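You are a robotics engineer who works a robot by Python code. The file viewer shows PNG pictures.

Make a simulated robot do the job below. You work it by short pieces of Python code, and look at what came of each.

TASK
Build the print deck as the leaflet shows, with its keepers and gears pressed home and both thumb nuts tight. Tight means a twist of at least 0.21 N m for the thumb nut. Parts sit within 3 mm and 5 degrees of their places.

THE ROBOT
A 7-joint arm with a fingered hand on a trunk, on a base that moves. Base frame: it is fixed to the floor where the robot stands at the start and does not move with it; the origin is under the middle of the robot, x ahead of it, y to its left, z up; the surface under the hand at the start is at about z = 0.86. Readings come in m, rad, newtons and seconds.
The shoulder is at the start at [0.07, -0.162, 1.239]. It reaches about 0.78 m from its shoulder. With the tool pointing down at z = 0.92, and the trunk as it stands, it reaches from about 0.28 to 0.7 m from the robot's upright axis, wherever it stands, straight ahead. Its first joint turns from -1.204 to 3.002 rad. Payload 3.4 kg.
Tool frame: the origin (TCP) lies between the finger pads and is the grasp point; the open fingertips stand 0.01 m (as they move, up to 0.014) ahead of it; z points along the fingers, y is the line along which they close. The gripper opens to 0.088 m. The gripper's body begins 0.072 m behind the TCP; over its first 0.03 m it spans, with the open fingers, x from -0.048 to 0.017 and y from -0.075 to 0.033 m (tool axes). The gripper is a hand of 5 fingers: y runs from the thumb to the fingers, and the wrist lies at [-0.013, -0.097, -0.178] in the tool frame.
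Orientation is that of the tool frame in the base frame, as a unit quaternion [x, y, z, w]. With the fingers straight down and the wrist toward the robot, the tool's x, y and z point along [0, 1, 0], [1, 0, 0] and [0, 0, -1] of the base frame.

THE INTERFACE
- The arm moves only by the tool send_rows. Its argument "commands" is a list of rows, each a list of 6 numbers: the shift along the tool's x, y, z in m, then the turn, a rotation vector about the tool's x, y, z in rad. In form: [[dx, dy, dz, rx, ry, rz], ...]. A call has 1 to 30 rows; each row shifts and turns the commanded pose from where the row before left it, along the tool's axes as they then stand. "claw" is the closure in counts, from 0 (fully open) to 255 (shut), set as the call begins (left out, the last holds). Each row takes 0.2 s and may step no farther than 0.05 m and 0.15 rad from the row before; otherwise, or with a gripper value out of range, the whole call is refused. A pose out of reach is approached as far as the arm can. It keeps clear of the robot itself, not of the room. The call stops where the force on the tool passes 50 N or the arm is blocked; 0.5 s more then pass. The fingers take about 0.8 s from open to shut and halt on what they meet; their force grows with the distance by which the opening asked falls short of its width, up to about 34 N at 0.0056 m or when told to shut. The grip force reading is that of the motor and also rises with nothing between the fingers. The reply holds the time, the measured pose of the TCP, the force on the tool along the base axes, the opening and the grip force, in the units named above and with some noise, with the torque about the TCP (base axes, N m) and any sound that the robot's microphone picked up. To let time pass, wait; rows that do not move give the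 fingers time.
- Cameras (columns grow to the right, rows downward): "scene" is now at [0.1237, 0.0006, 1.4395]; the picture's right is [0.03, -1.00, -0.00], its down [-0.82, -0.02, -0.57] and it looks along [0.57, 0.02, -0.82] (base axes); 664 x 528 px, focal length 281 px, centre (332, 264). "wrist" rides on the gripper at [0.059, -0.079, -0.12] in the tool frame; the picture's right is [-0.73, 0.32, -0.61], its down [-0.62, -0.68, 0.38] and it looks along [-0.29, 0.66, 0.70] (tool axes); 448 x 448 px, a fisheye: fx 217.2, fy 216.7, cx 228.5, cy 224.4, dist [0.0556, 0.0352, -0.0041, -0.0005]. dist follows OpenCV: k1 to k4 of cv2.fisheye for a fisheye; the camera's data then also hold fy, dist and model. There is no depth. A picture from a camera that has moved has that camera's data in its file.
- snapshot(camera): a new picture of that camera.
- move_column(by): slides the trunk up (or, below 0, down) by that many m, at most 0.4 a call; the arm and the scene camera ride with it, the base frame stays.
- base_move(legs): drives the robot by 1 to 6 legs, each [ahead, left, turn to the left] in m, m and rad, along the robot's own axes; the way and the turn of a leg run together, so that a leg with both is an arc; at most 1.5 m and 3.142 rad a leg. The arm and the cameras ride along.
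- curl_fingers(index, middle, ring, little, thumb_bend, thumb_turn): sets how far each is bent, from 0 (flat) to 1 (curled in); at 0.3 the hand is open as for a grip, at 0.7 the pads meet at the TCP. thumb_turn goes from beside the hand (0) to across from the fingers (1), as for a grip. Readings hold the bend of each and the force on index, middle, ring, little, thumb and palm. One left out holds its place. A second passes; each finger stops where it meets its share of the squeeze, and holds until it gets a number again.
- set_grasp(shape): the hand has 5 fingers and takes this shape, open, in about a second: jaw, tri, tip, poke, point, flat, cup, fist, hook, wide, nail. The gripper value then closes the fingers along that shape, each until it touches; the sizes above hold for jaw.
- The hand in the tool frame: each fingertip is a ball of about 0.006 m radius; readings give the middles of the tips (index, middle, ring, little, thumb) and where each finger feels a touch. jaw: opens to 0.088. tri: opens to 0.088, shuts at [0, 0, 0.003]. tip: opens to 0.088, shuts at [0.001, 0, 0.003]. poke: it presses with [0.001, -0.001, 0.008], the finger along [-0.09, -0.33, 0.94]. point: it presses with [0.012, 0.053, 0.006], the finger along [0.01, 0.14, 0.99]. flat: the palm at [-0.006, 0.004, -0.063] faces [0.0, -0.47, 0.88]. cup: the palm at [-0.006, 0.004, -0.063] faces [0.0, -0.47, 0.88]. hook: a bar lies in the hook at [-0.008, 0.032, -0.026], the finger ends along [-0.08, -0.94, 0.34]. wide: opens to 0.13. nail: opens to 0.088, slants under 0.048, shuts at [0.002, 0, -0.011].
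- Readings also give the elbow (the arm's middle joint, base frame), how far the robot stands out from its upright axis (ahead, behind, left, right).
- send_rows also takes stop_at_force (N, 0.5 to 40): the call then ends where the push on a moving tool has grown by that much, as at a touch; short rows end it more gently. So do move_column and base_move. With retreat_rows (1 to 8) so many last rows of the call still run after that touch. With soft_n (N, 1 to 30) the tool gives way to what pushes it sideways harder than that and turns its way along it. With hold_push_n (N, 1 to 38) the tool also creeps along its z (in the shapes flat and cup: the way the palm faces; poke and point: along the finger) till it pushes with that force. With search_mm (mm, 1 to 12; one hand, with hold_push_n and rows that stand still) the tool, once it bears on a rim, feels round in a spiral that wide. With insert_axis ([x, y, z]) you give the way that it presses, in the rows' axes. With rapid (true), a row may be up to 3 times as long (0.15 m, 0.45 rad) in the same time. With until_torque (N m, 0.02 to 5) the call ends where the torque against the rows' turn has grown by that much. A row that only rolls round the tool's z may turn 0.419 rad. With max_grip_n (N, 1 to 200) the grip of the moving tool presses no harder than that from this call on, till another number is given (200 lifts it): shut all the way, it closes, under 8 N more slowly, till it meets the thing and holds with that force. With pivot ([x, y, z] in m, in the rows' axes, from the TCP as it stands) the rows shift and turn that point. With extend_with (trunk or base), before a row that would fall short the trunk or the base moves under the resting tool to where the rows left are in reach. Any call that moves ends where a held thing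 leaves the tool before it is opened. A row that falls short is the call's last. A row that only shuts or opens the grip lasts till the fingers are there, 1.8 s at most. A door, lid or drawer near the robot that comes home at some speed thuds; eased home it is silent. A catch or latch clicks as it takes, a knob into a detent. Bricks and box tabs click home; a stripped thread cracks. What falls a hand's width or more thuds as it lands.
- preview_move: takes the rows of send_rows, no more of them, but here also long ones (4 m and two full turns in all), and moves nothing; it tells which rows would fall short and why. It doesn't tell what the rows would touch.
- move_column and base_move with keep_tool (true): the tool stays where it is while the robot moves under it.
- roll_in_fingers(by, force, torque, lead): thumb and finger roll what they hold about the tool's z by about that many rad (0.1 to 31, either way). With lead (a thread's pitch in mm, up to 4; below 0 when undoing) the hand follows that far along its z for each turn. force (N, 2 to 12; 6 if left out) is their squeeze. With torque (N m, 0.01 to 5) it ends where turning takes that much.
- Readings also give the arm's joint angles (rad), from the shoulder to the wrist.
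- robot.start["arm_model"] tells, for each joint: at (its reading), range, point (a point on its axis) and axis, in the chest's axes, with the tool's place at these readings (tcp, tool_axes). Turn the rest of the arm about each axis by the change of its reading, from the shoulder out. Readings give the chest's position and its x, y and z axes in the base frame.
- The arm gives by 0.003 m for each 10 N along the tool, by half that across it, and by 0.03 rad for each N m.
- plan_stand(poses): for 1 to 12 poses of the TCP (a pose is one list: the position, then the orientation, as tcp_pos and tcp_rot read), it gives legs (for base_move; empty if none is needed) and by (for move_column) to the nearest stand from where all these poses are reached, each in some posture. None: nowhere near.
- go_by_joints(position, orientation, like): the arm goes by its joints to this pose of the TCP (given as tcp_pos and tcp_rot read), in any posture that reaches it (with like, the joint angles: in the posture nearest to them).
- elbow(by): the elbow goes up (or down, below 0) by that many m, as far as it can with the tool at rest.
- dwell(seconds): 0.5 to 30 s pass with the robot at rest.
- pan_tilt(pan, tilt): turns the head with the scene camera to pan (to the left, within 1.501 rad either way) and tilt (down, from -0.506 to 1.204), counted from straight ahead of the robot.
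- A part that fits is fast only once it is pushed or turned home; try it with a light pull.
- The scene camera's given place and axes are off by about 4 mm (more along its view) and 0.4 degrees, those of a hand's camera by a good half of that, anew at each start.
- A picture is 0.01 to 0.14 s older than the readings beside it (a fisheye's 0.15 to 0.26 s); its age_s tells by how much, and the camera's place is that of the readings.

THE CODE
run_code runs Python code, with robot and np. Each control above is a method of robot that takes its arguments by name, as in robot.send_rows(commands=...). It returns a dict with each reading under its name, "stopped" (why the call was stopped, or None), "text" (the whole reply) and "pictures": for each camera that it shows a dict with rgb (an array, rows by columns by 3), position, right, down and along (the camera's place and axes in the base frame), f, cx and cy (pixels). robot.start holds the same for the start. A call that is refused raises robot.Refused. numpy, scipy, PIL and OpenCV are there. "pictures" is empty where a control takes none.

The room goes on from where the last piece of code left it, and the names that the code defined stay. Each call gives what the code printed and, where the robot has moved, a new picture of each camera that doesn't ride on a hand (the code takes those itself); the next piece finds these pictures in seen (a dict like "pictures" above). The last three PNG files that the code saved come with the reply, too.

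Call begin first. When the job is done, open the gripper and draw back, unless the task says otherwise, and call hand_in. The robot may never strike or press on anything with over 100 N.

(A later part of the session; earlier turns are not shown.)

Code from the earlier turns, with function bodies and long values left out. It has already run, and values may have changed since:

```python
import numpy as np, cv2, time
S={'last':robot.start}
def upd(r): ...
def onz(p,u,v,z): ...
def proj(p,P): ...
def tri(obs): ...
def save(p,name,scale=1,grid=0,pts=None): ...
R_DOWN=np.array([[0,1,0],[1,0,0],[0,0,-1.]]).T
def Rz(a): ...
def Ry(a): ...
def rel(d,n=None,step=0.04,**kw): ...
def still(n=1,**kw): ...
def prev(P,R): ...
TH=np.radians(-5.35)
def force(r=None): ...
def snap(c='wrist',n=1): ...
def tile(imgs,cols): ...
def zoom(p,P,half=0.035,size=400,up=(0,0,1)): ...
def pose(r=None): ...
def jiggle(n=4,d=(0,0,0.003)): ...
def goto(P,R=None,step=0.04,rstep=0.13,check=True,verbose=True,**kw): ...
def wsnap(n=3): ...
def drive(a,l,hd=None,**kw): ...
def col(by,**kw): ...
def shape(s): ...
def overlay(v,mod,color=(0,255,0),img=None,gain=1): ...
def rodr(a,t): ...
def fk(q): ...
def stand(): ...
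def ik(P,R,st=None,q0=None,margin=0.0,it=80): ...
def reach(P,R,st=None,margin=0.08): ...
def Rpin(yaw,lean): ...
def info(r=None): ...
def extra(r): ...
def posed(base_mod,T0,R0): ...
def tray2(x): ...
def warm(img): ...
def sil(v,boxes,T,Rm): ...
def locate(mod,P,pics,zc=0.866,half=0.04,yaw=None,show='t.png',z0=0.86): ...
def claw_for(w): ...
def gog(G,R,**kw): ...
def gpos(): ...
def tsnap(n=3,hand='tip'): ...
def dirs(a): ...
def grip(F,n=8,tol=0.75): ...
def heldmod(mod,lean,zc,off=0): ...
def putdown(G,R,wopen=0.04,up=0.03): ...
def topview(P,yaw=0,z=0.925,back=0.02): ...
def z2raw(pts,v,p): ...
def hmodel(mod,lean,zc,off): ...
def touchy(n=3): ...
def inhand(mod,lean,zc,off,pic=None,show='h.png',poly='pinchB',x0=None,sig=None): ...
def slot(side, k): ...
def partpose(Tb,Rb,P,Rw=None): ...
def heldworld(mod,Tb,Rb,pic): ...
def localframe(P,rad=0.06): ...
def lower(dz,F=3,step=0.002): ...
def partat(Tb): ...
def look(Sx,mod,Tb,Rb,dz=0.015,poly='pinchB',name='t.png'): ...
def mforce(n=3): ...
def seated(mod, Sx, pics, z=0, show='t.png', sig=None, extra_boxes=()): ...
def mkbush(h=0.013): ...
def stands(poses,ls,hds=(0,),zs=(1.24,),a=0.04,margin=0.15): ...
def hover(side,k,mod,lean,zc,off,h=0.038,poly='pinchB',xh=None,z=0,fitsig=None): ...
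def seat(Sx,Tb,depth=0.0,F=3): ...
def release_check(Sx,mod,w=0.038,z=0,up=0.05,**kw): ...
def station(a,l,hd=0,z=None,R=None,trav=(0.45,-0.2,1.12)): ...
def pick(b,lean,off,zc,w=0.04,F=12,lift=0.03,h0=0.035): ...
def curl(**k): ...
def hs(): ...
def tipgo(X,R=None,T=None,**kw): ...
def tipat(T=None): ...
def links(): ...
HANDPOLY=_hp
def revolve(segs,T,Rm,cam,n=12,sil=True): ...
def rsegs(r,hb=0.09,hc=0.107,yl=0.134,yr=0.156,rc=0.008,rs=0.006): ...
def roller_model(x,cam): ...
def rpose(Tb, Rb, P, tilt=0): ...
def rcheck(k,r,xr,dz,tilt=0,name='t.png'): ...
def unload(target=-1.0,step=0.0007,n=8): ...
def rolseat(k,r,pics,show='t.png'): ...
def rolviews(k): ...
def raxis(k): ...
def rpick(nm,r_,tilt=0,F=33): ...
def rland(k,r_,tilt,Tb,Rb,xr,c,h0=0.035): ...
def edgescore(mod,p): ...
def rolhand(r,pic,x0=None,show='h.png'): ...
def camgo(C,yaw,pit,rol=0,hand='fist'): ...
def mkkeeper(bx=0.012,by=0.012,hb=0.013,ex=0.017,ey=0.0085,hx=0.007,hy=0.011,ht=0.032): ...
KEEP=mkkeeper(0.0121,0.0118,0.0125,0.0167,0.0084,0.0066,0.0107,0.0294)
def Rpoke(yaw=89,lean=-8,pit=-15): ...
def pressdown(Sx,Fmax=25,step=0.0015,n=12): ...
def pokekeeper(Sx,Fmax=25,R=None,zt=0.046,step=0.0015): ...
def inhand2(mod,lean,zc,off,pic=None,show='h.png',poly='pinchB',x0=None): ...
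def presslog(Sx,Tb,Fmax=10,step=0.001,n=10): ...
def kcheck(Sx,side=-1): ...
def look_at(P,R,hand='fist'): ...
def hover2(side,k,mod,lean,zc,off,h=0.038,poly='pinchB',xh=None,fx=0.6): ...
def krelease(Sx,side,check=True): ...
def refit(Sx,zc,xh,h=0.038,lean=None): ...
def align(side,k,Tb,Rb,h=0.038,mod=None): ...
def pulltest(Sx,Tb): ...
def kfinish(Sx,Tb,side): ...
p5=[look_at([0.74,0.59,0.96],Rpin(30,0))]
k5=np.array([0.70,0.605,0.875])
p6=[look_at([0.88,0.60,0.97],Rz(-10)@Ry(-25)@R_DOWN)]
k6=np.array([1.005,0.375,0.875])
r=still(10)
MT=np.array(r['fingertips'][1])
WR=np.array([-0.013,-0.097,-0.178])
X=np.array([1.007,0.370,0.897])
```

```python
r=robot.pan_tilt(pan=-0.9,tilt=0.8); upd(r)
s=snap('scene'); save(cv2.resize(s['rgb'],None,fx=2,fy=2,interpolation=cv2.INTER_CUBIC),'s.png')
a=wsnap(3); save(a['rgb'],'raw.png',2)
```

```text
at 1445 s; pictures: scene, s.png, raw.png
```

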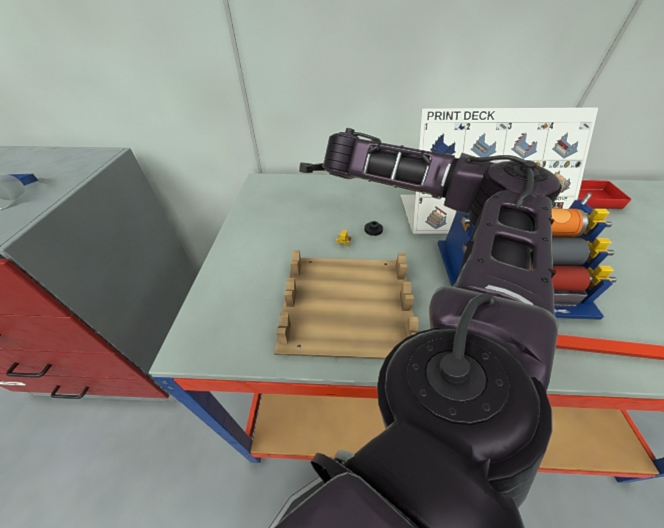

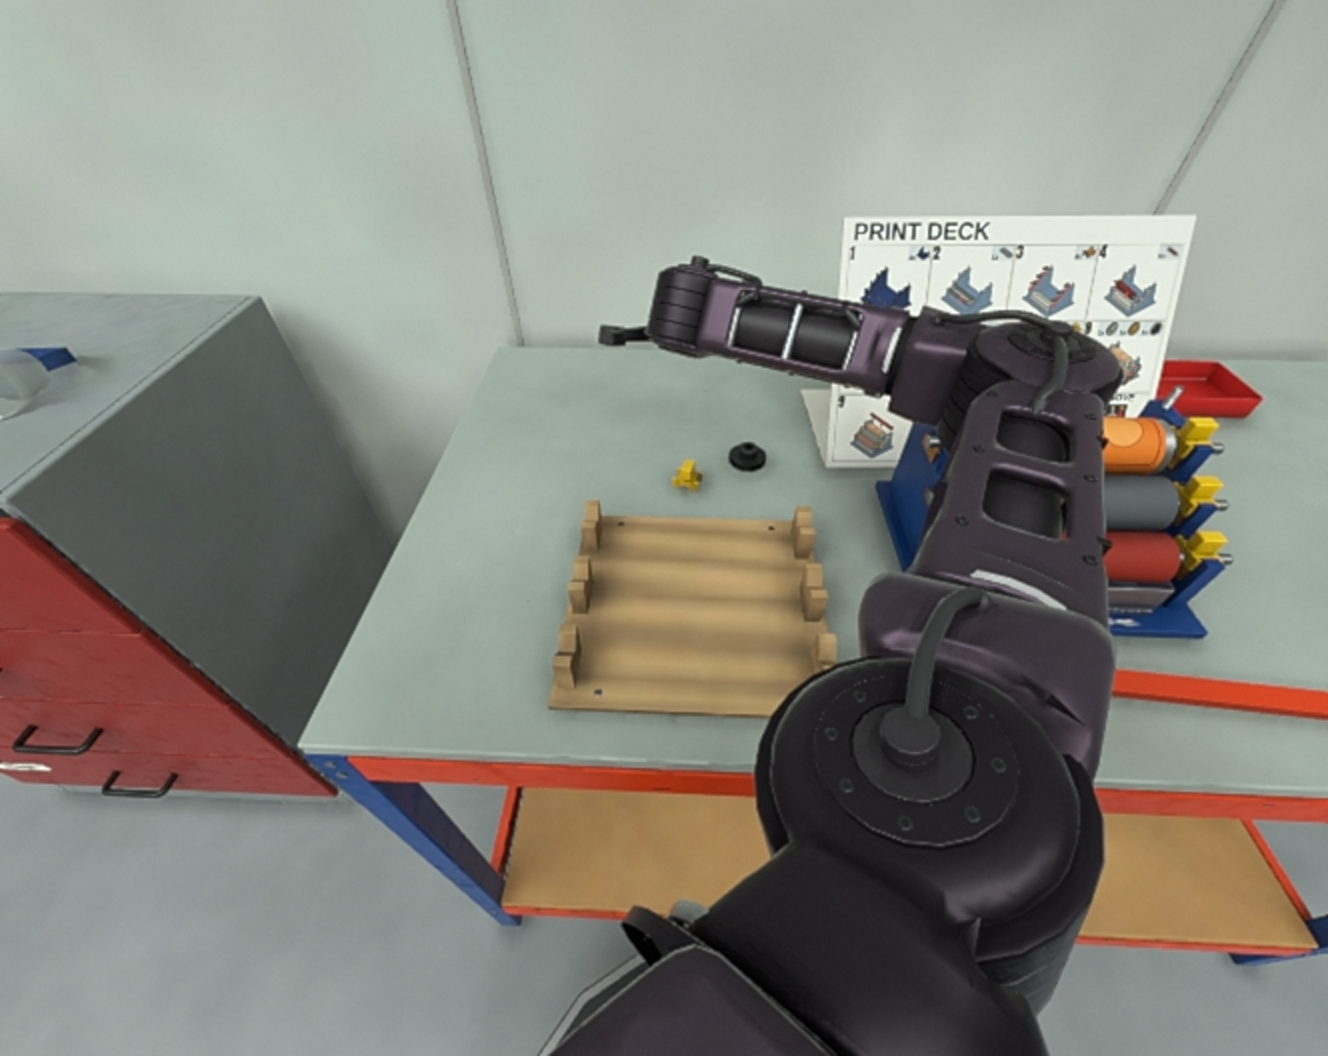

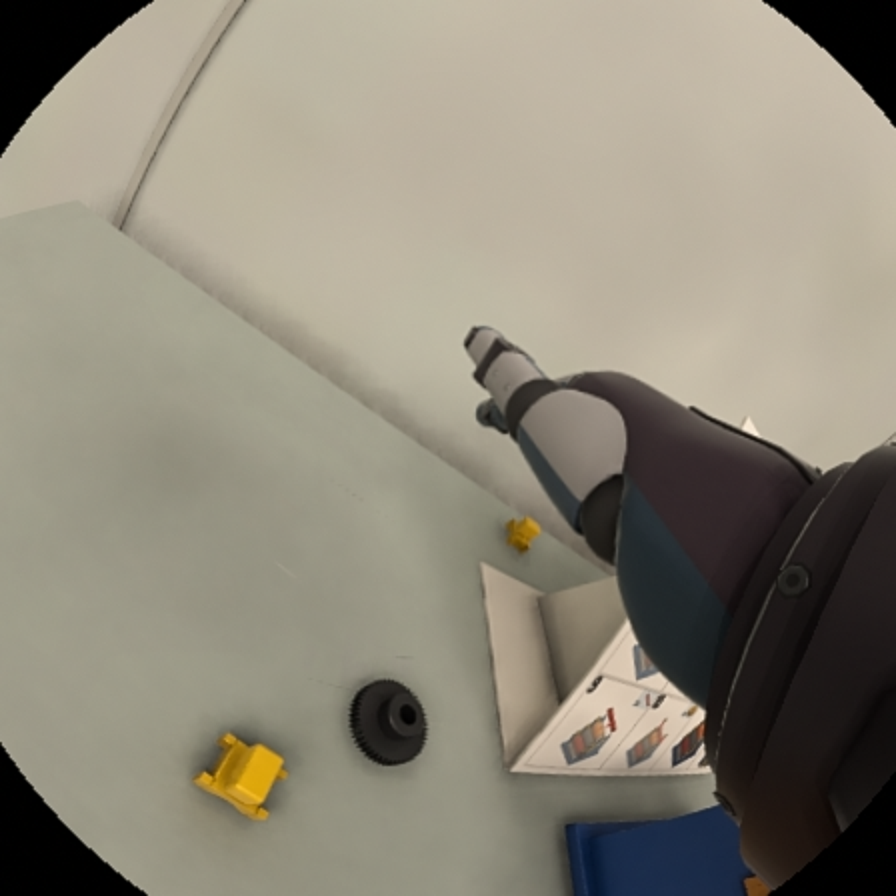

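```python
def h2(u,v): return ((u+0.5)/2-0.5,(v+0.5)/2-0.5)
print('BL',onz(s,*h2(827,467),0.86),onz(a,*h2(509,770),0.86))
print('foot',onz(s,*h2(801,390),0.863),onz(a,*h2(483,563),0.863))
print('TL',tri([(s,*h2(845,217)),(a,*h2(748,418))]))
print('edge',onz(s,*h2(300,746),0.86),onz(s,*h2(740,764),0.86),onz(s,*h2(1300,790),0.86))
print('gusset',onz(a,*h2(540,596),0.863))
a['hand']=HANDPOLY['fist']; b6=locate(KEEP,k6,p6+[a],zc=0.875,show='t6.png')
```

```text
BL [0.7637 0.4211 0.86  ] [0.7509 0.4157 0.86  ]
foot [0.9512 0.4327 0.863 ] [0.9397 0.4268 0.863 ]
TL (array([0.8976, 0.4315, 1.1276]), [array([0.6, 2.1]), array([ 1.1, -3.3])])
edge [0.3563 0.9536 0.86  ] [0.3553 0.5621 0.86  ] [0.3516 0.0912 0.86  ]
gusset [0.9369 0.3403 0.863 ]
locate [  1.0059   0.3707 173.9897] -> [  1.0085   0.3678 176.7554] axis 86.8 sd [0.0008 0.0012 2.2172]
at 1445 s; pictures: t6.png
```

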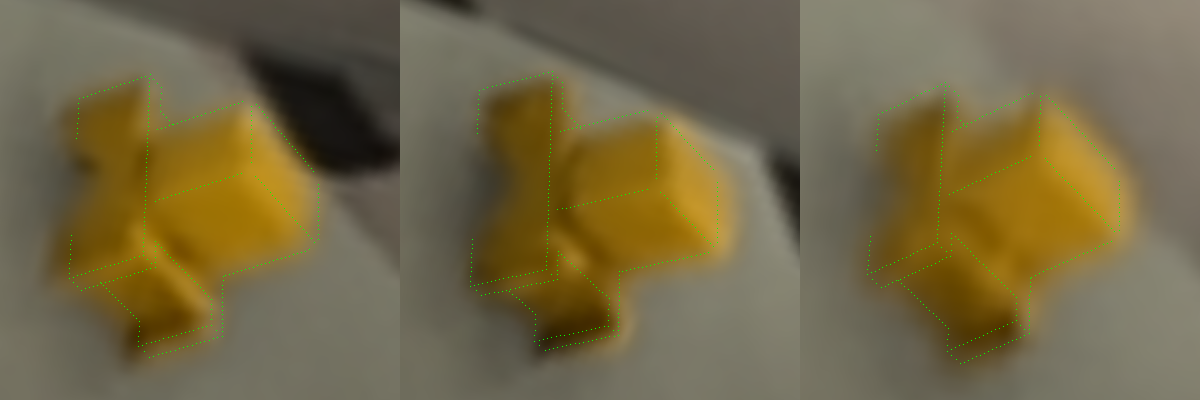

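```python
drive(0.05,0.535,TH+np.radians(62)); print(stand())
drive(0.073,0.535,TH+np.radians(62)); print(stand(),pose()[0]); links()
Rr=Rz(-25)@Ry(-25)@R_DOWN
tipgo([0.97,0.56,0.97],Rr,verbose=False); links()
col(1.07-stand()[3],keep_tool=True); links(); print(stand())
for X,yaw,pit in (([1.005,0.372,0.91],-34,-30),([1.005,0.372,0.897],-34,-30),([1.005,0.372,0.897],-33,-28),([1.005,0.372,0.897],-31,-28)):
    R=Rz(yaw)@Ry(pit)@R_DOWN; print(yaw,pit,reach(np.array(X)-R@MT,R,None,0.05)[1], prev(np.array(X)-R@MT,R))
```

```text
drive None a,l,hd 0.0482 0.5379 56.26 est [0.7751 0.6552 0.9986] meas-est [0. 0. 0.] F [0.4 0.1 0.2] T [ 0.03 -0.03  0.02] w 0.0313 ff 0.0 stop None
[ 0.0532  0.5336 61.6145  1.1419]
drive None a,l,hd 0.0756 0.5329 56.09 est [0.7996 0.6524 1.0001] meas-est [0. 0. 0.] F [-0.3 -0.2  0.7] T [0.02 0.02 0.01] w 0.0305 ff 0.0 stop None
[ 0.0779  0.5321 61.4426  1.142 ] [0.7996 0.6524 1.0001]
elbow [0.541 0.405 1.138] wrist [0.646 0.646 1.135] q [1.262, 1.531, -1.276, 1.731, 0.569, -1.346, 1.442] chest z 1.142
elbow [0.558 0.49  1.099] wrist [0.76  0.653 1.058] q [1.173, 1.227, -1.292, 0.958, 0.412, -1.19, 1.553] chest z 1.142
col est [0.9145 0.5978 0.9361] meas-est [0. 0. 0.] F [-0.4 -0.2  0.4] T [ 0.01  0.   -0.01] w 0.0306 ff 0.2 stop None [0.1271, 0.5234, 1.0708]
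elbow [0.56  0.484 1.053] wrist [0.76  0.654 1.057] q [1.349, 1.265, -1.288, 1.014, 0.419, -1.295, 1.396] chest z 1.071
[ 0.0777  0.533  61.4426  1.0708]
-34 -30 4.430707621681168e-05 every row is in reach
fingertips at the last pose, as now bent (base frame): [[1.038, 0.293, 0.907], [1.034, 0.275, 0.909], [1.019, 0.266, 0.911], [0.994, 0.264, 0.918], [1.03, 0.334, 0.927]]
-34 -30 0.00011972009289356593 every row is in reach
fingertips at the last pose, as now bent (base frame): [[1.038, 0.293, 0.894], [1.034, 0.276, 0.896], [1.019, 0.266, 0.898], [0.994, 0.264, 0.905], [1.03, 0.334, 0.914]]
-33 -28 0.0001297265421581725 every row is in reach
fingertips at the last pose, as now bent (base frame): [[1.037, 0.293, 0.895], [1.034, 0.276, 0.896], [1.019, 0.266, 0.898], [0.994, 0.264, 0.906], [1.029, 0.334, 0.915]]
-31 -28 4.172514079286005e-05 every row is in reach
fingertips at the last pose, as now bent (base frame): [[1.037, 0.293, 0.895], [1.034, 0.276, 0.896], [1.019, 0.265, 0.898], [0.995, 0.262, 0.906], [1.028, 0.334, 0.915]]
at 1452 s; pictures: scene
```

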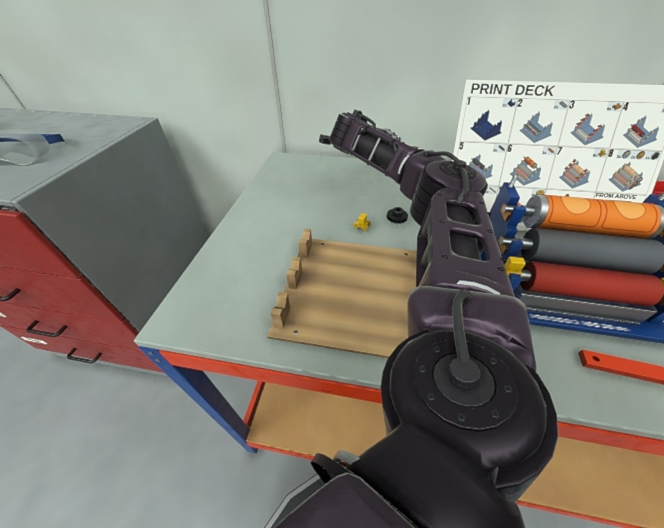

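```python
r=upd(robot.elbow(by=0.08)); print(r['stopped']); links()
Rr=Rz(-34)@Ry(-27)@R_DOWN
tipgo([0.99,0.53,0.93],Rr,verbose=False); links()
tipgo([1.002,0.47,0.925],Rr,verbose=False); links()
a=wsnap(3); save(a['rgb'],'raw.png',2); print(force().round(1))
```

```text
None
elbow [0.56  0.484 1.076] wrist [0.76  0.654 1.057] q [1.428, 1.267, -1.494, 1.011, 0.482, -1.248, 1.487] chest z 1.091
elbow [0.559 0.544 1.047] wrist [0.794 0.655 1.01 ] q [1.344, 1.068, -1.471, 0.552, 0.463, -1.121, 1.51] chest z 1.082
elbow [0.561 0.518 1.042] wrist [0.809 0.597 1.007] q [1.286, 1.148, -1.381, 0.504, 0.459, -1.016, 1.436] chest z 1.079
[-0.6 -0.3  0.8]
at 1456 s; pictures: scene, raw.png
```

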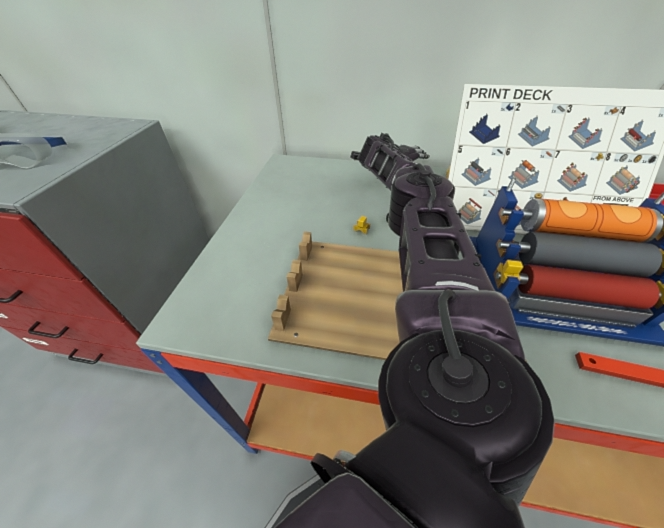

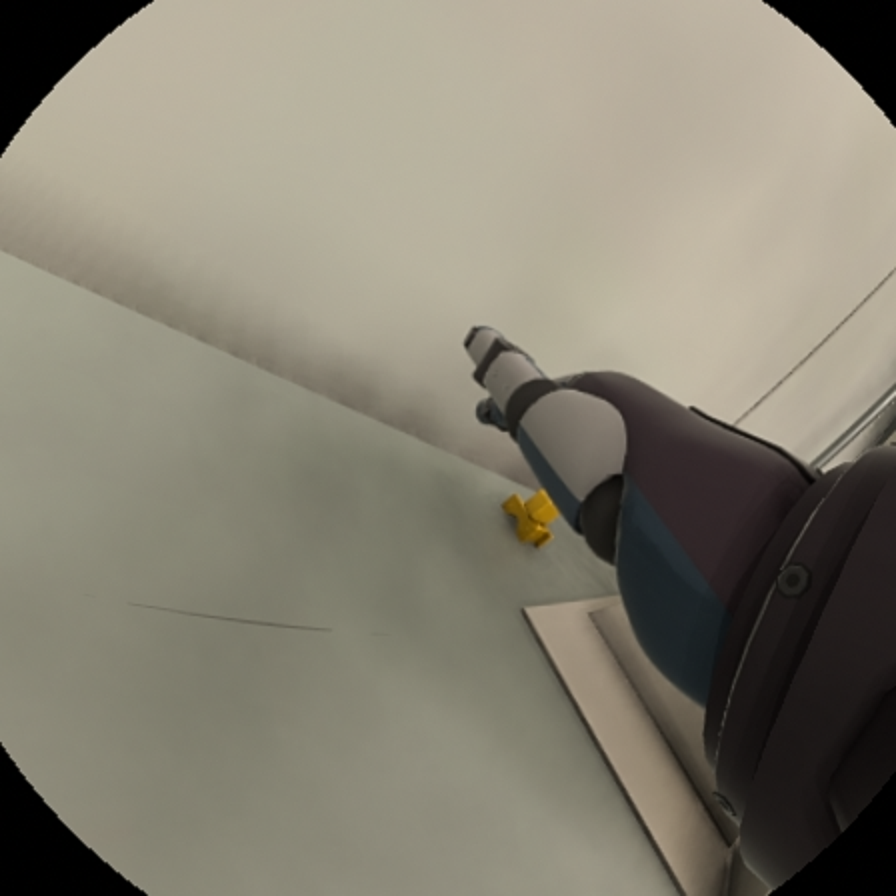

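```python
Rr=Rz(-35)@Ry(-29)@R_DOWN
tipgo([1.003,0.41,0.915],Rr,verbose=False,stop_at_force=2.5); links(); jiggle(2)
a=wsnap(4); a['hand']=np.array([[230,160],[448,160],[448,448],[350,448],[300,290],[235,190]],np.float32); p6.append(a)
b6=locate(KEEP,k6,p6[1:],zc=0.875,show='t6.png')
s=snap('scene'); save(tile([zoom(s,[0.82,0.45,0.97],0.12,700)['rgb'],zoom(a,[1.0,0.38,0.89],0.07,700)['rgb']],2),'t.png'); print(s['position'])
```

```text
elbow [0.558 0.482 1.037] wrist [0.809 0.541 0.989] q [1.169, 1.257, -1.37, 0.55, 0.466, -0.932, 1.511] chest z 1.079
locate [  1.0086   0.3644 176.5394] -> [  1.0081   0.3658 174.1744] axis 84.2 sd [0.0006 0.0008 1.2015]
[0.1831 0.5901 1.2918]
at 1460 s; pictures: scene, t6.png, t.png
```

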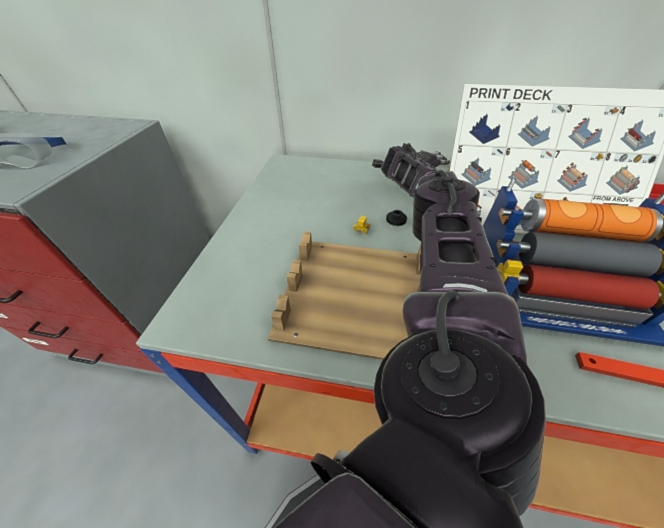

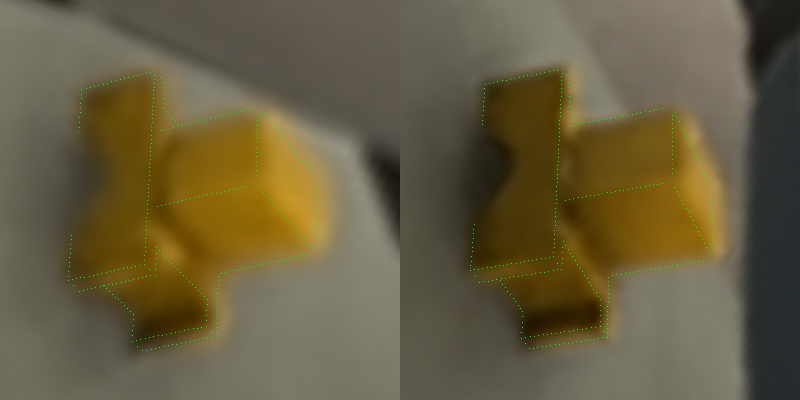

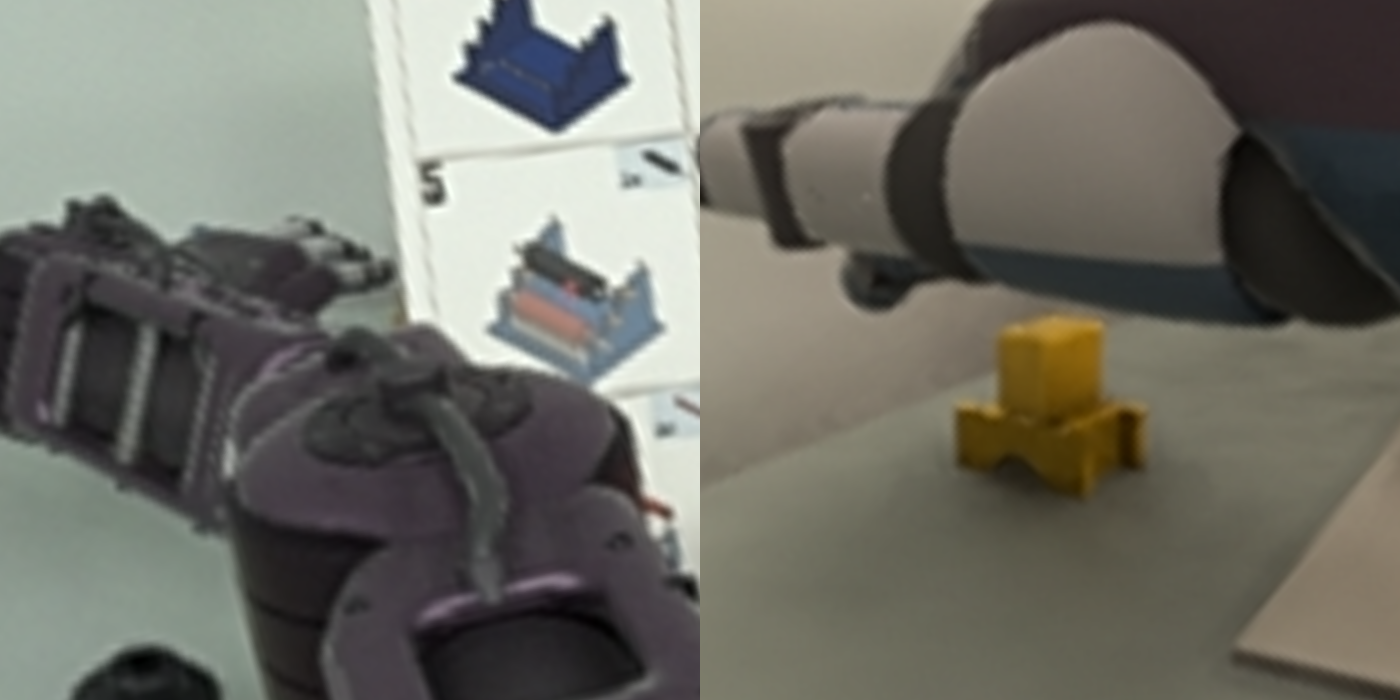

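```python
r=still(1); MT=np.array(r['fingertips'][1]); print(MT)
tipgo([1.008,0.365,0.909],Rr,verbose=False,stop_at_force=2.0); links(); jiggle(2); print(tipat(),force().round(1))
a=wsnap(4); s=snap('scene')
va=zoom(a,[1.0,0.38,0.89],0.06,700)
p,R=pose(); tips=[p+R@np.array(t) for t in S['last']['fingertips']]
img=overlay(va,(KEEP[0],KEEP[1],np.array([b6[0],b6[1],0.86]),Rz(b6[2]-90)),gain=1.5)
for t in tips:
    u=proj(va,t[None])[0]; cv2.circle(img,(int(u[0]),int(u[1])),4,(255,0,0),-1)
save(tile([zoom(s,[0.82,0.45,0.97],0.12,700)['rgb'],img],2),'t.png')
```

```text
[-0.0089  0.0737 -0.003 ]
elbow [0.557 0.484 1.03 ] wrist [0.815 0.498 0.982] q [1.117, 1.243, -1.339, 0.368, 0.527, -0.771, 1.431] chest z 1.079
[1.0081 0.3651 0.9089] [ 0.5  0.3 -0.2]
at 1466 s; pictures: scene, t.png
```

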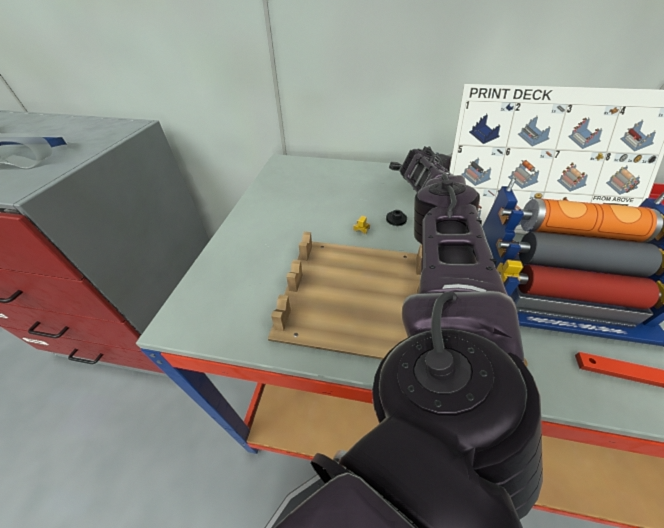

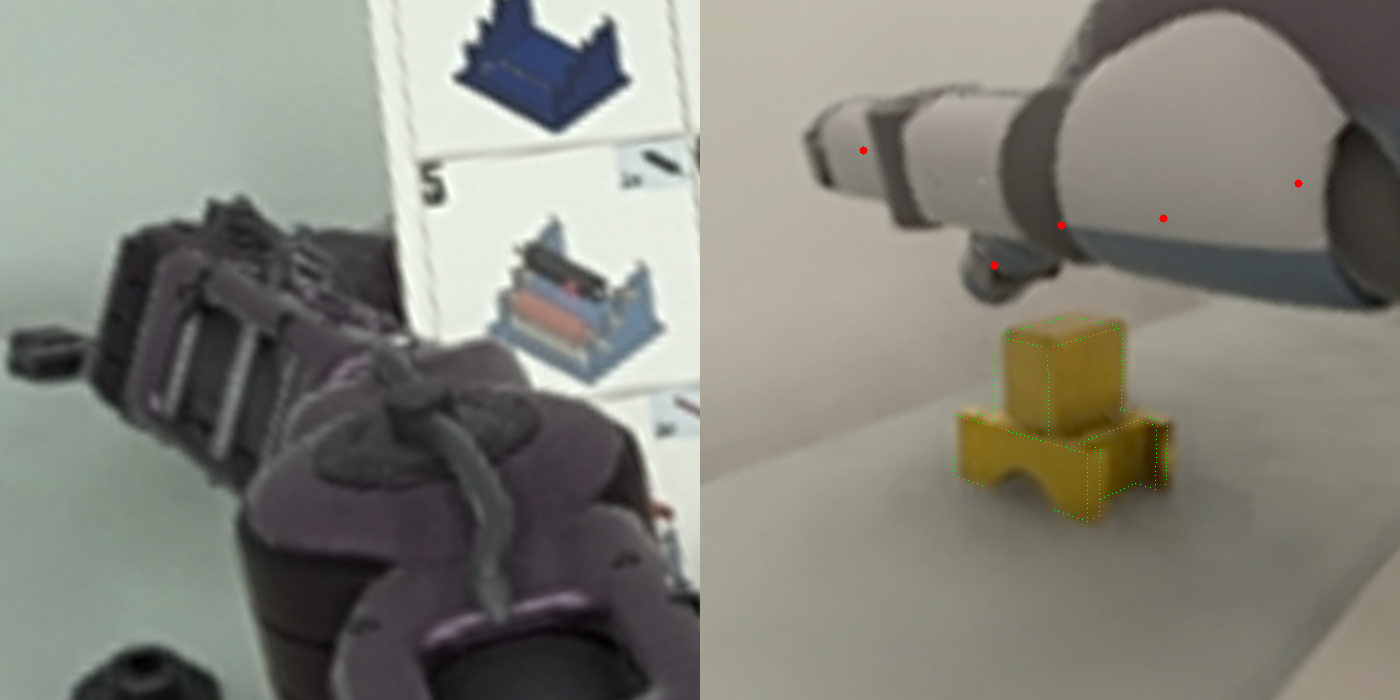

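```python
curl(index=0.05,ring=0.06,little=0.08); r=still(10); print(r['fingertips'],r['bend']); MT=np.array(r['fingertips'][1])
p,R=pose(); print([(p+R@np.array(t)).round(4) for t in r['fingertips']])
r=lower(0.016,1.5); print(info(r),extra(r)); print(tipat(), mforce().round(1)); links()
a=wsnap(4); save(zoom(a,[1.0,0.38,0.89],0.05,800),'t.png')
```

```text
{'index': 0.05, 'ring': 0.06, 'little': 0.08} [0.18, 0.14, 0.06, 0.06, 0.34, 0.06] [[0.0085, 0.0635, -0.0035], [-0.0089, 0.0737, -0.003], [-0.0264, 0.0758, -0.0141], [-0.0451, 0.0593, -0.0259], [0.0336, 0.0468, -0.0381]]
[[0.0077, 0.0632, -0.0039], [-0.0089, 0.0737, -0.003], [-0.0264, 0.0758, -0.0141], [-0.0434, 0.061, -0.0264], [0.0336, 0.0468, -0.0381]] [0.18, 0.14, 0.06, 0.04, 0.34, 0.06]
[array([1.0098, 0.3842, 0.9046]), array([1.0081, 0.3651, 0.9089]), array([0.9951, 0.3528, 0.9197]), array([0.9699, 0.3498, 0.9233]), array([0.9994, 0.4232, 0.9265])]
est [0.9616 0.4086 0.8565] meas-est [0.4 0.7 0. ] F [ 0.9 -0.4  3.1] T [-0.11 -0.12 -0.02] w 0.0309 ff 1.0 stop stopped in row 8: the force on the tool changed by as much as was asked; the commanded pose now lies on the row's line, as far along as the tool got
   tips [[0.007, 0.0623, -0.0038], [-0.0086, 0.0722, -0.0036], [0.0336, 0.0468, -0.0381]]
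   ff [0.0, 2.9, 0.0, 0.0, 0.0, 0.0] touch [None, [-0.0087, 0.0708, -0.0005], None, None, None] stopped in row 8: the force on the tool changed by as much as was asked; the commanded pose now lies on the row's line, as far along as the tool got
[1.0079 0.3653 0.8953] [ 0.3 -0.2  2.5]
elbow [0.556 0.506 1.019] wrist [0.813 0.499 0.968] q [1.101, 1.164, -1.326, 0.213, 0.536, -0.689, 1.407] chest z 1.079
at 1473 s; pictures: scene, t.png
```

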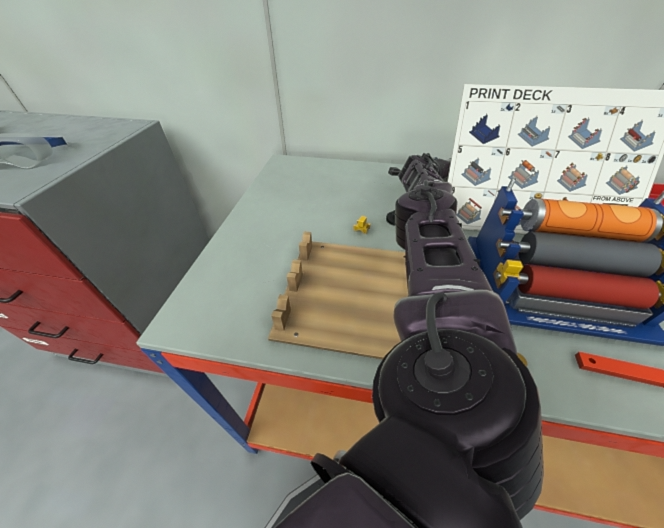

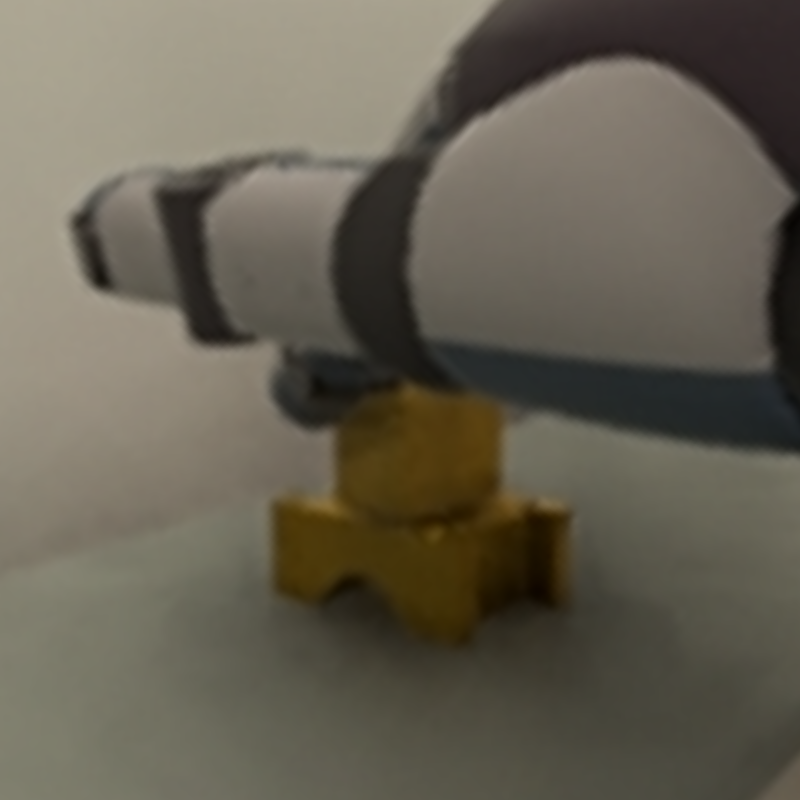

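```python
def drag(d,n):
    for i in range(n):
        r=rel(np.array(d)/n,n=2,meas=False); f=force(r); print(tipat().round(4),'F',f.round(1),'ff',r['finger forces'],r.get('touch') and r['touch'][1])
drag([-0.024,0.016,0],5); links()
a=wsnap(4); save(zoom(a,tipat()-[0,0,0.01],0.05,800),'t.png')
```

```text
[1.0031 0.3685 0.8953] F [0.4 0.6 2.6] ff [0.0, 2.4, 0.1, 0.0, 0.1, 0.0] [-0.009, 0.0706, 0.0]
[0.9983 0.3717 0.8953] F [ 1.1 -0.6  2.1] ff [0.0, 3.2, 0.0, 0.0, 0.1, 0.0] [-0.0089, 0.0714, -0.0001]
[0.9935 0.3749 0.8953] F [ 0.6 -0.   1.9] ff [0.0, 2.7, 0.1, 0.1, 0.1, 0.0] [-0.0094, 0.071, 0.0006]
[0.9887 0.3781 0.8953] F [-0.3 -0.3  2.6] ff [0.0, 2.7, 0.0, 0.1, 0.0, 0.1] [-0.0078, 0.0709, -0.0005]
[0.9839 0.3813 0.8953] F [-1.   0.6  1.6] ff [0.0, 2.0, 0.0, 0.0, 0.0, 0.0] [-0.0112, 0.0713, 0.0001]
elbow [0.55  0.434 1.043] wrist [0.788 0.513 0.967] q [1.096, 1.41, -1.473, 0.806, 0.501, -0.974, 1.682] chest z 1.075
at 1478 s; pictures: scene, t.png
```

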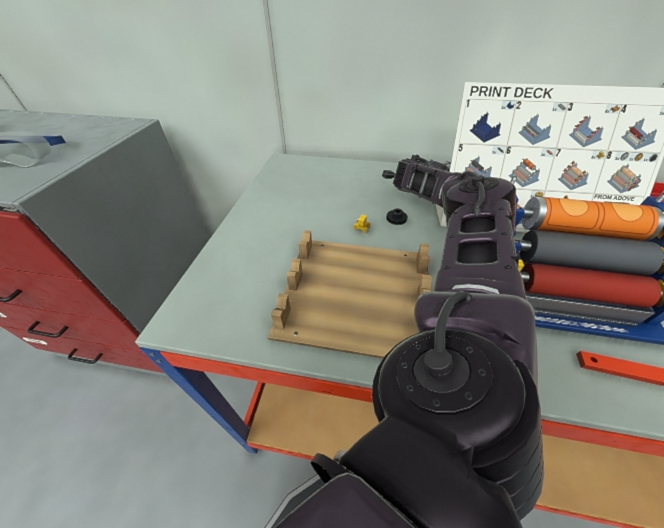

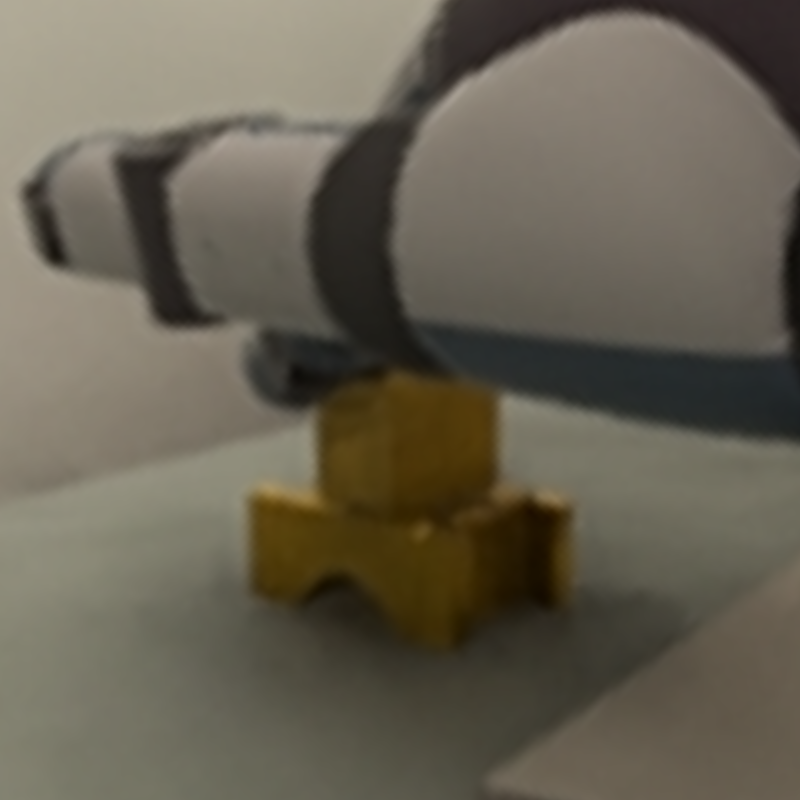

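```python
drag([-0.002,0.012,0],3); links()
a=wsnap(4); save(zoom(a,tipat()-[0,0,0.01],0.05,800),'t.png')
```

```text
[0.9832 0.3853 0.8953] F [1.8 0.6 3.6] ff [0.0, 2.7, 0.0, 0.0, 0.1, 0.0] [-0.0116, 0.071, -0.0001]
[0.9825 0.3893 0.8953] F [0.1 0.2 1.8] ff [0.0, 1.5, 0.1, 0.0, 0.0, 0.0] [-0.0094, 0.0709, 0.0002]
[0.9819 0.3933 0.8953] F [0.4 0.3 1.3] ff [0.1, 1.6, 0.0, 0.0, 0.0, 0.0] [-0.0074, 0.0717, 0.0001]
elbow [0.55  0.437 1.042] wrist [0.786 0.525 0.967] q [1.105, 1.401, -1.466, 0.831, 0.487, -1.011, 1.691] chest z 1.075
at 1481 s; pictures: scene, t.png
```

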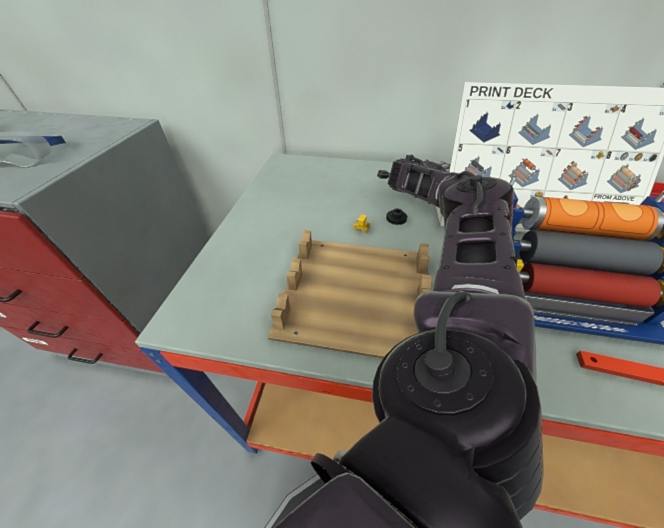

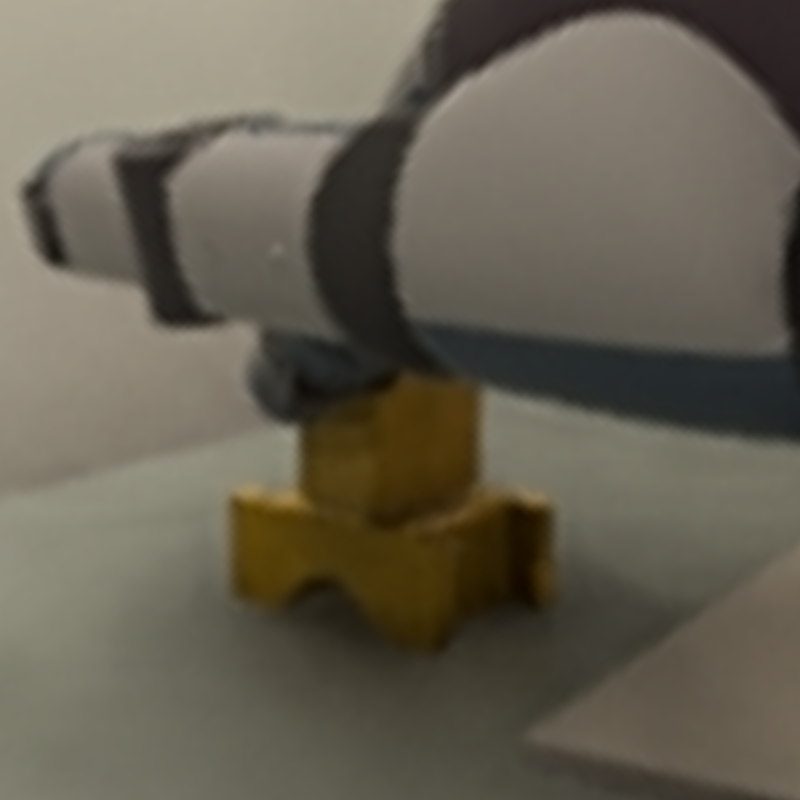

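```python
rel([0,0,-0.0008],meas=False); print(S['last']['fingertips'])
drag([-0.004,0.04,0],5); a=wsnap(3); i1=zoom(a,tipat()-[0,0,0.01],0.05,700)['rgb']
drag([-0.006,0.04,0],5); links()
a=wsnap(4); save(tile([i1,zoom(a,tipat()-[0,0,0.01],0.05,700)['rgb']],2),'t.png'); save(a['rgb'],'raw.png',2)
```

```text
[[0.0089, 0.0629, -0.0041], [-0.0097, 0.0734, -0.0043], [-0.0264, 0.0758, -0.0141], [-0.0434, 0.061, -0.0264], [0.0336, 0.0468, -0.0381]]
[0.9811 0.4013 0.8945] F [0.4 0.1 2.9] ff [0.1, 2.7, 0.0, 0.1, 0.0, 0.0] [-0.011, 0.0717, 0.0005]
[0.9803 0.4093 0.8945] F [0.5 0.8 3.2] ff [0.0, 3.2, 0.1, 0.0, 0.0, 0.0] [-0.0077, 0.0724, -0.0008]
[0.9795 0.4173 0.8945] F [-0.5 -0.3  4.2] ff [0.1, 2.9, 0.0, 0.0, 0.0, 0.0] [-0.0072, 0.0704, 0.0003]
[0.9787 0.4253 0.8945] F [-0.2 -0.5  2.6] ff [0.1, 2.7, 0.1, 0.1, 0.1, 0.1] [-0.0086, 0.0713, -0.0005]
[0.9779 0.4333 0.8945] F [ 0.  -0.3  2.3] ff [0.0, 2.6, 0.0, 0.1, 0.0, 0.0] [-0.0112, 0.0713, 0.0]
[0.9767 0.4413 0.8945] F [0.8 1.2 2.8] ff [0.0, 2.8, 0.1, 0.0, 0.1, 0.1] [-0.0103, 0.0713, 0.0012]
[0.9755 0.4493 0.8945] F [ 0.1 -0.2  3.4] ff [0.0, 2.3, 0.1, 0.0, 0.0, 0.0] [-0.007, 0.0711, -0.0001]
[0.9743 0.4573 0.8945] F [1.  0.1 1.5] ff [0.0, 2.1, 0.0, 0.0, 0.0, 0.0] [-0.0078, 0.0714, -0.0014]
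[0.9731 0.4653 0.8945] F [-0.5 -0.7  1.5] ff [0.0, 2.0, 0.0, 0.1, 0.0, 0.0] [-0.0111, 0.0714, 0.0005]
[0.9719 0.4733 0.8945] F [-0.   0.1  1.1] ff [0.0, 1.4, 0.1, 0.0, 0.0, 0.0] [-0.0121, 0.0721, -0.0001]
elbow [0.557 0.474 1.033] wrist [0.776 0.603 0.968] q [1.161, 1.278, -1.422, 0.869, 0.421, -1.183, 1.7] chest z 1.075
at 1491 s; pictures: scene, t.png, raw.png
```

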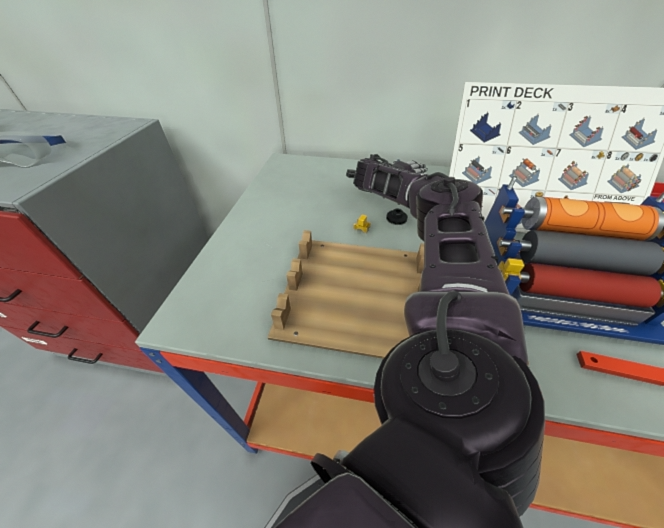

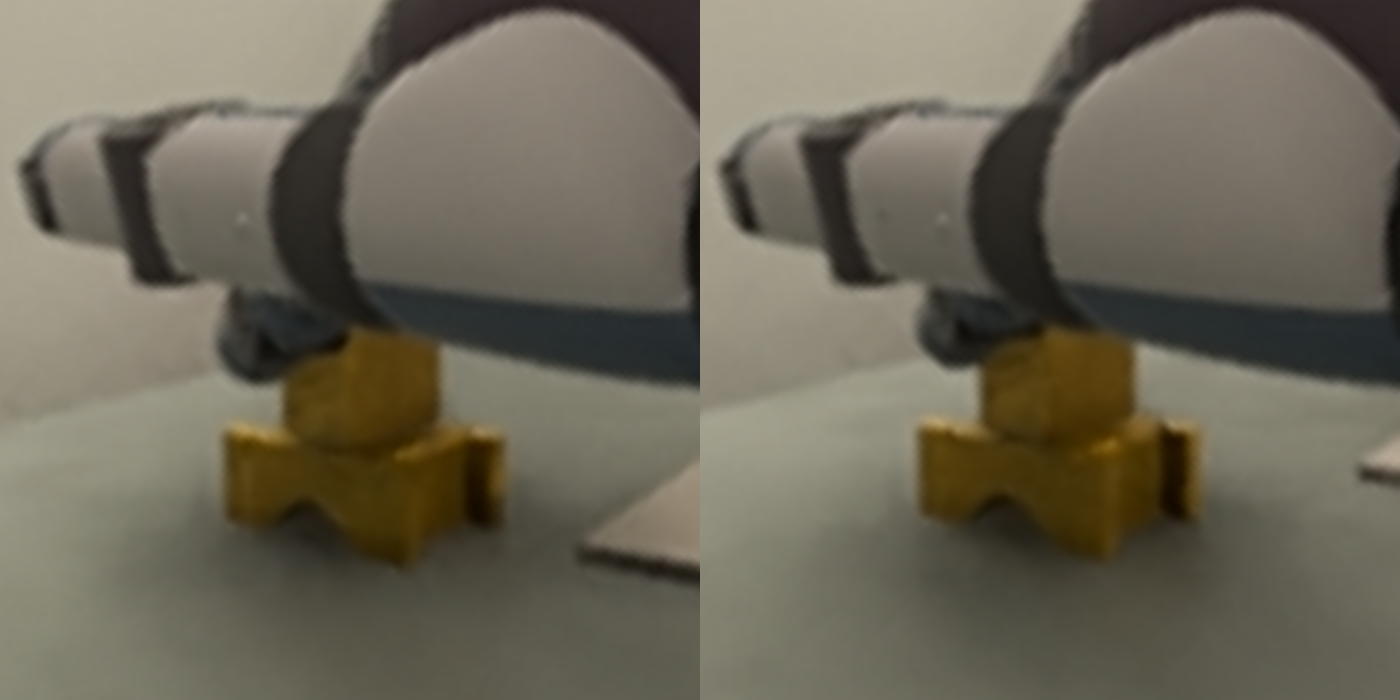

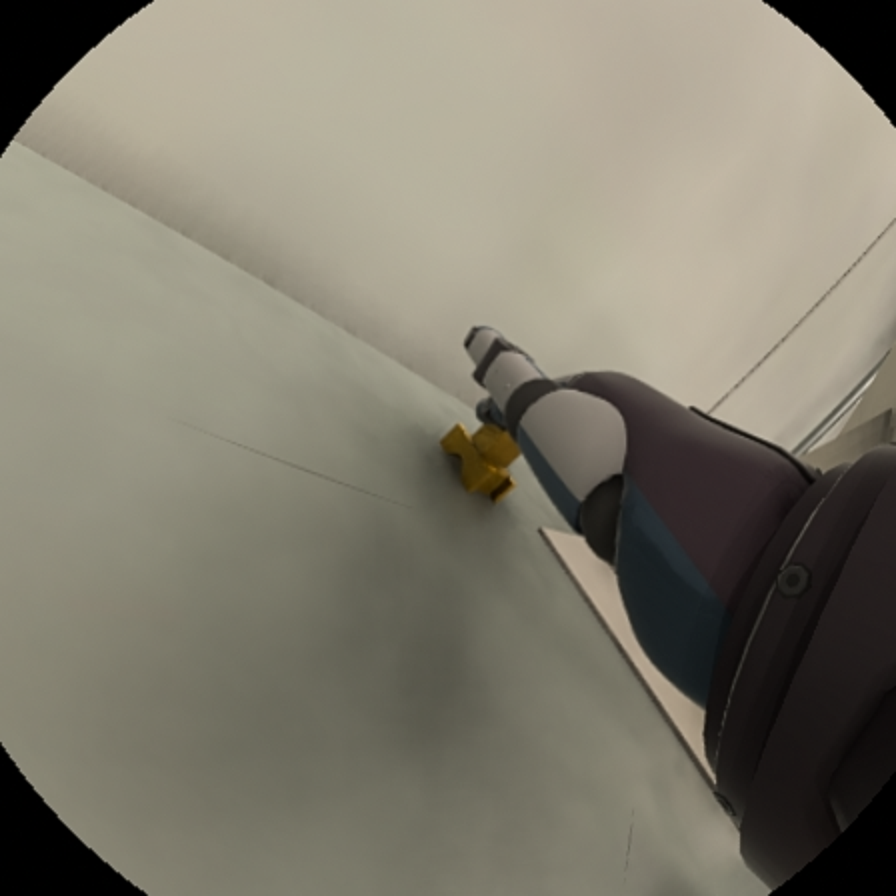

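```python
r=rel([0,0,0.025],n=3,meas=False); jiggle(2)
HANDPOLY['rake']=np.array([[230,160],[448,160],[448,448],[350,448],[300,290],[235,190]],np.float32)
a=wsnap(4); a['hand']=HANDPOLY['rake']; p6=[a]
Rr=Rz(-8)@Ry(-18)@R_DOWN
tipgo([0.972,0.478,0.925],Rr,verbose=False); links(); jiggle(2)
a=wsnap(4); a['hand']=HANDPOLY['rake']; p6.append(a)
b6=locate(KEEP,np.array([0.972,0.473,0.875]),p6,zc=0.875,show='t6.png')
r=still(1); MT=np.array(r['fingertips'][1]); p,R=pose(); print([(p+R@np.array(t)).round(4) for t in r['fingertips']])
```

```text
elbow [0.529 0.375 1.079] wrist [0.756 0.502 1.042] q [1.176, 1.639, -1.351, 1.19, 0.798, -0.829, 1.166] chest z 1.075
locate [ 0.9695  0.4755 -0.6701] -> [ 0.9687  0.476  -2.0706] axis 87.9 sd [0.0004 0.0004 0.6309]
[array([0.9632, 0.4965, 0.9229]), array([0.9711, 0.4779, 0.925 ]), array([0.9677, 0.4607, 0.9363]), array([0.9477, 0.4463, 0.9434]), array([0.9413, 0.5249, 0.9504])]
at 1498 s; pictures: scene, t6.png
```

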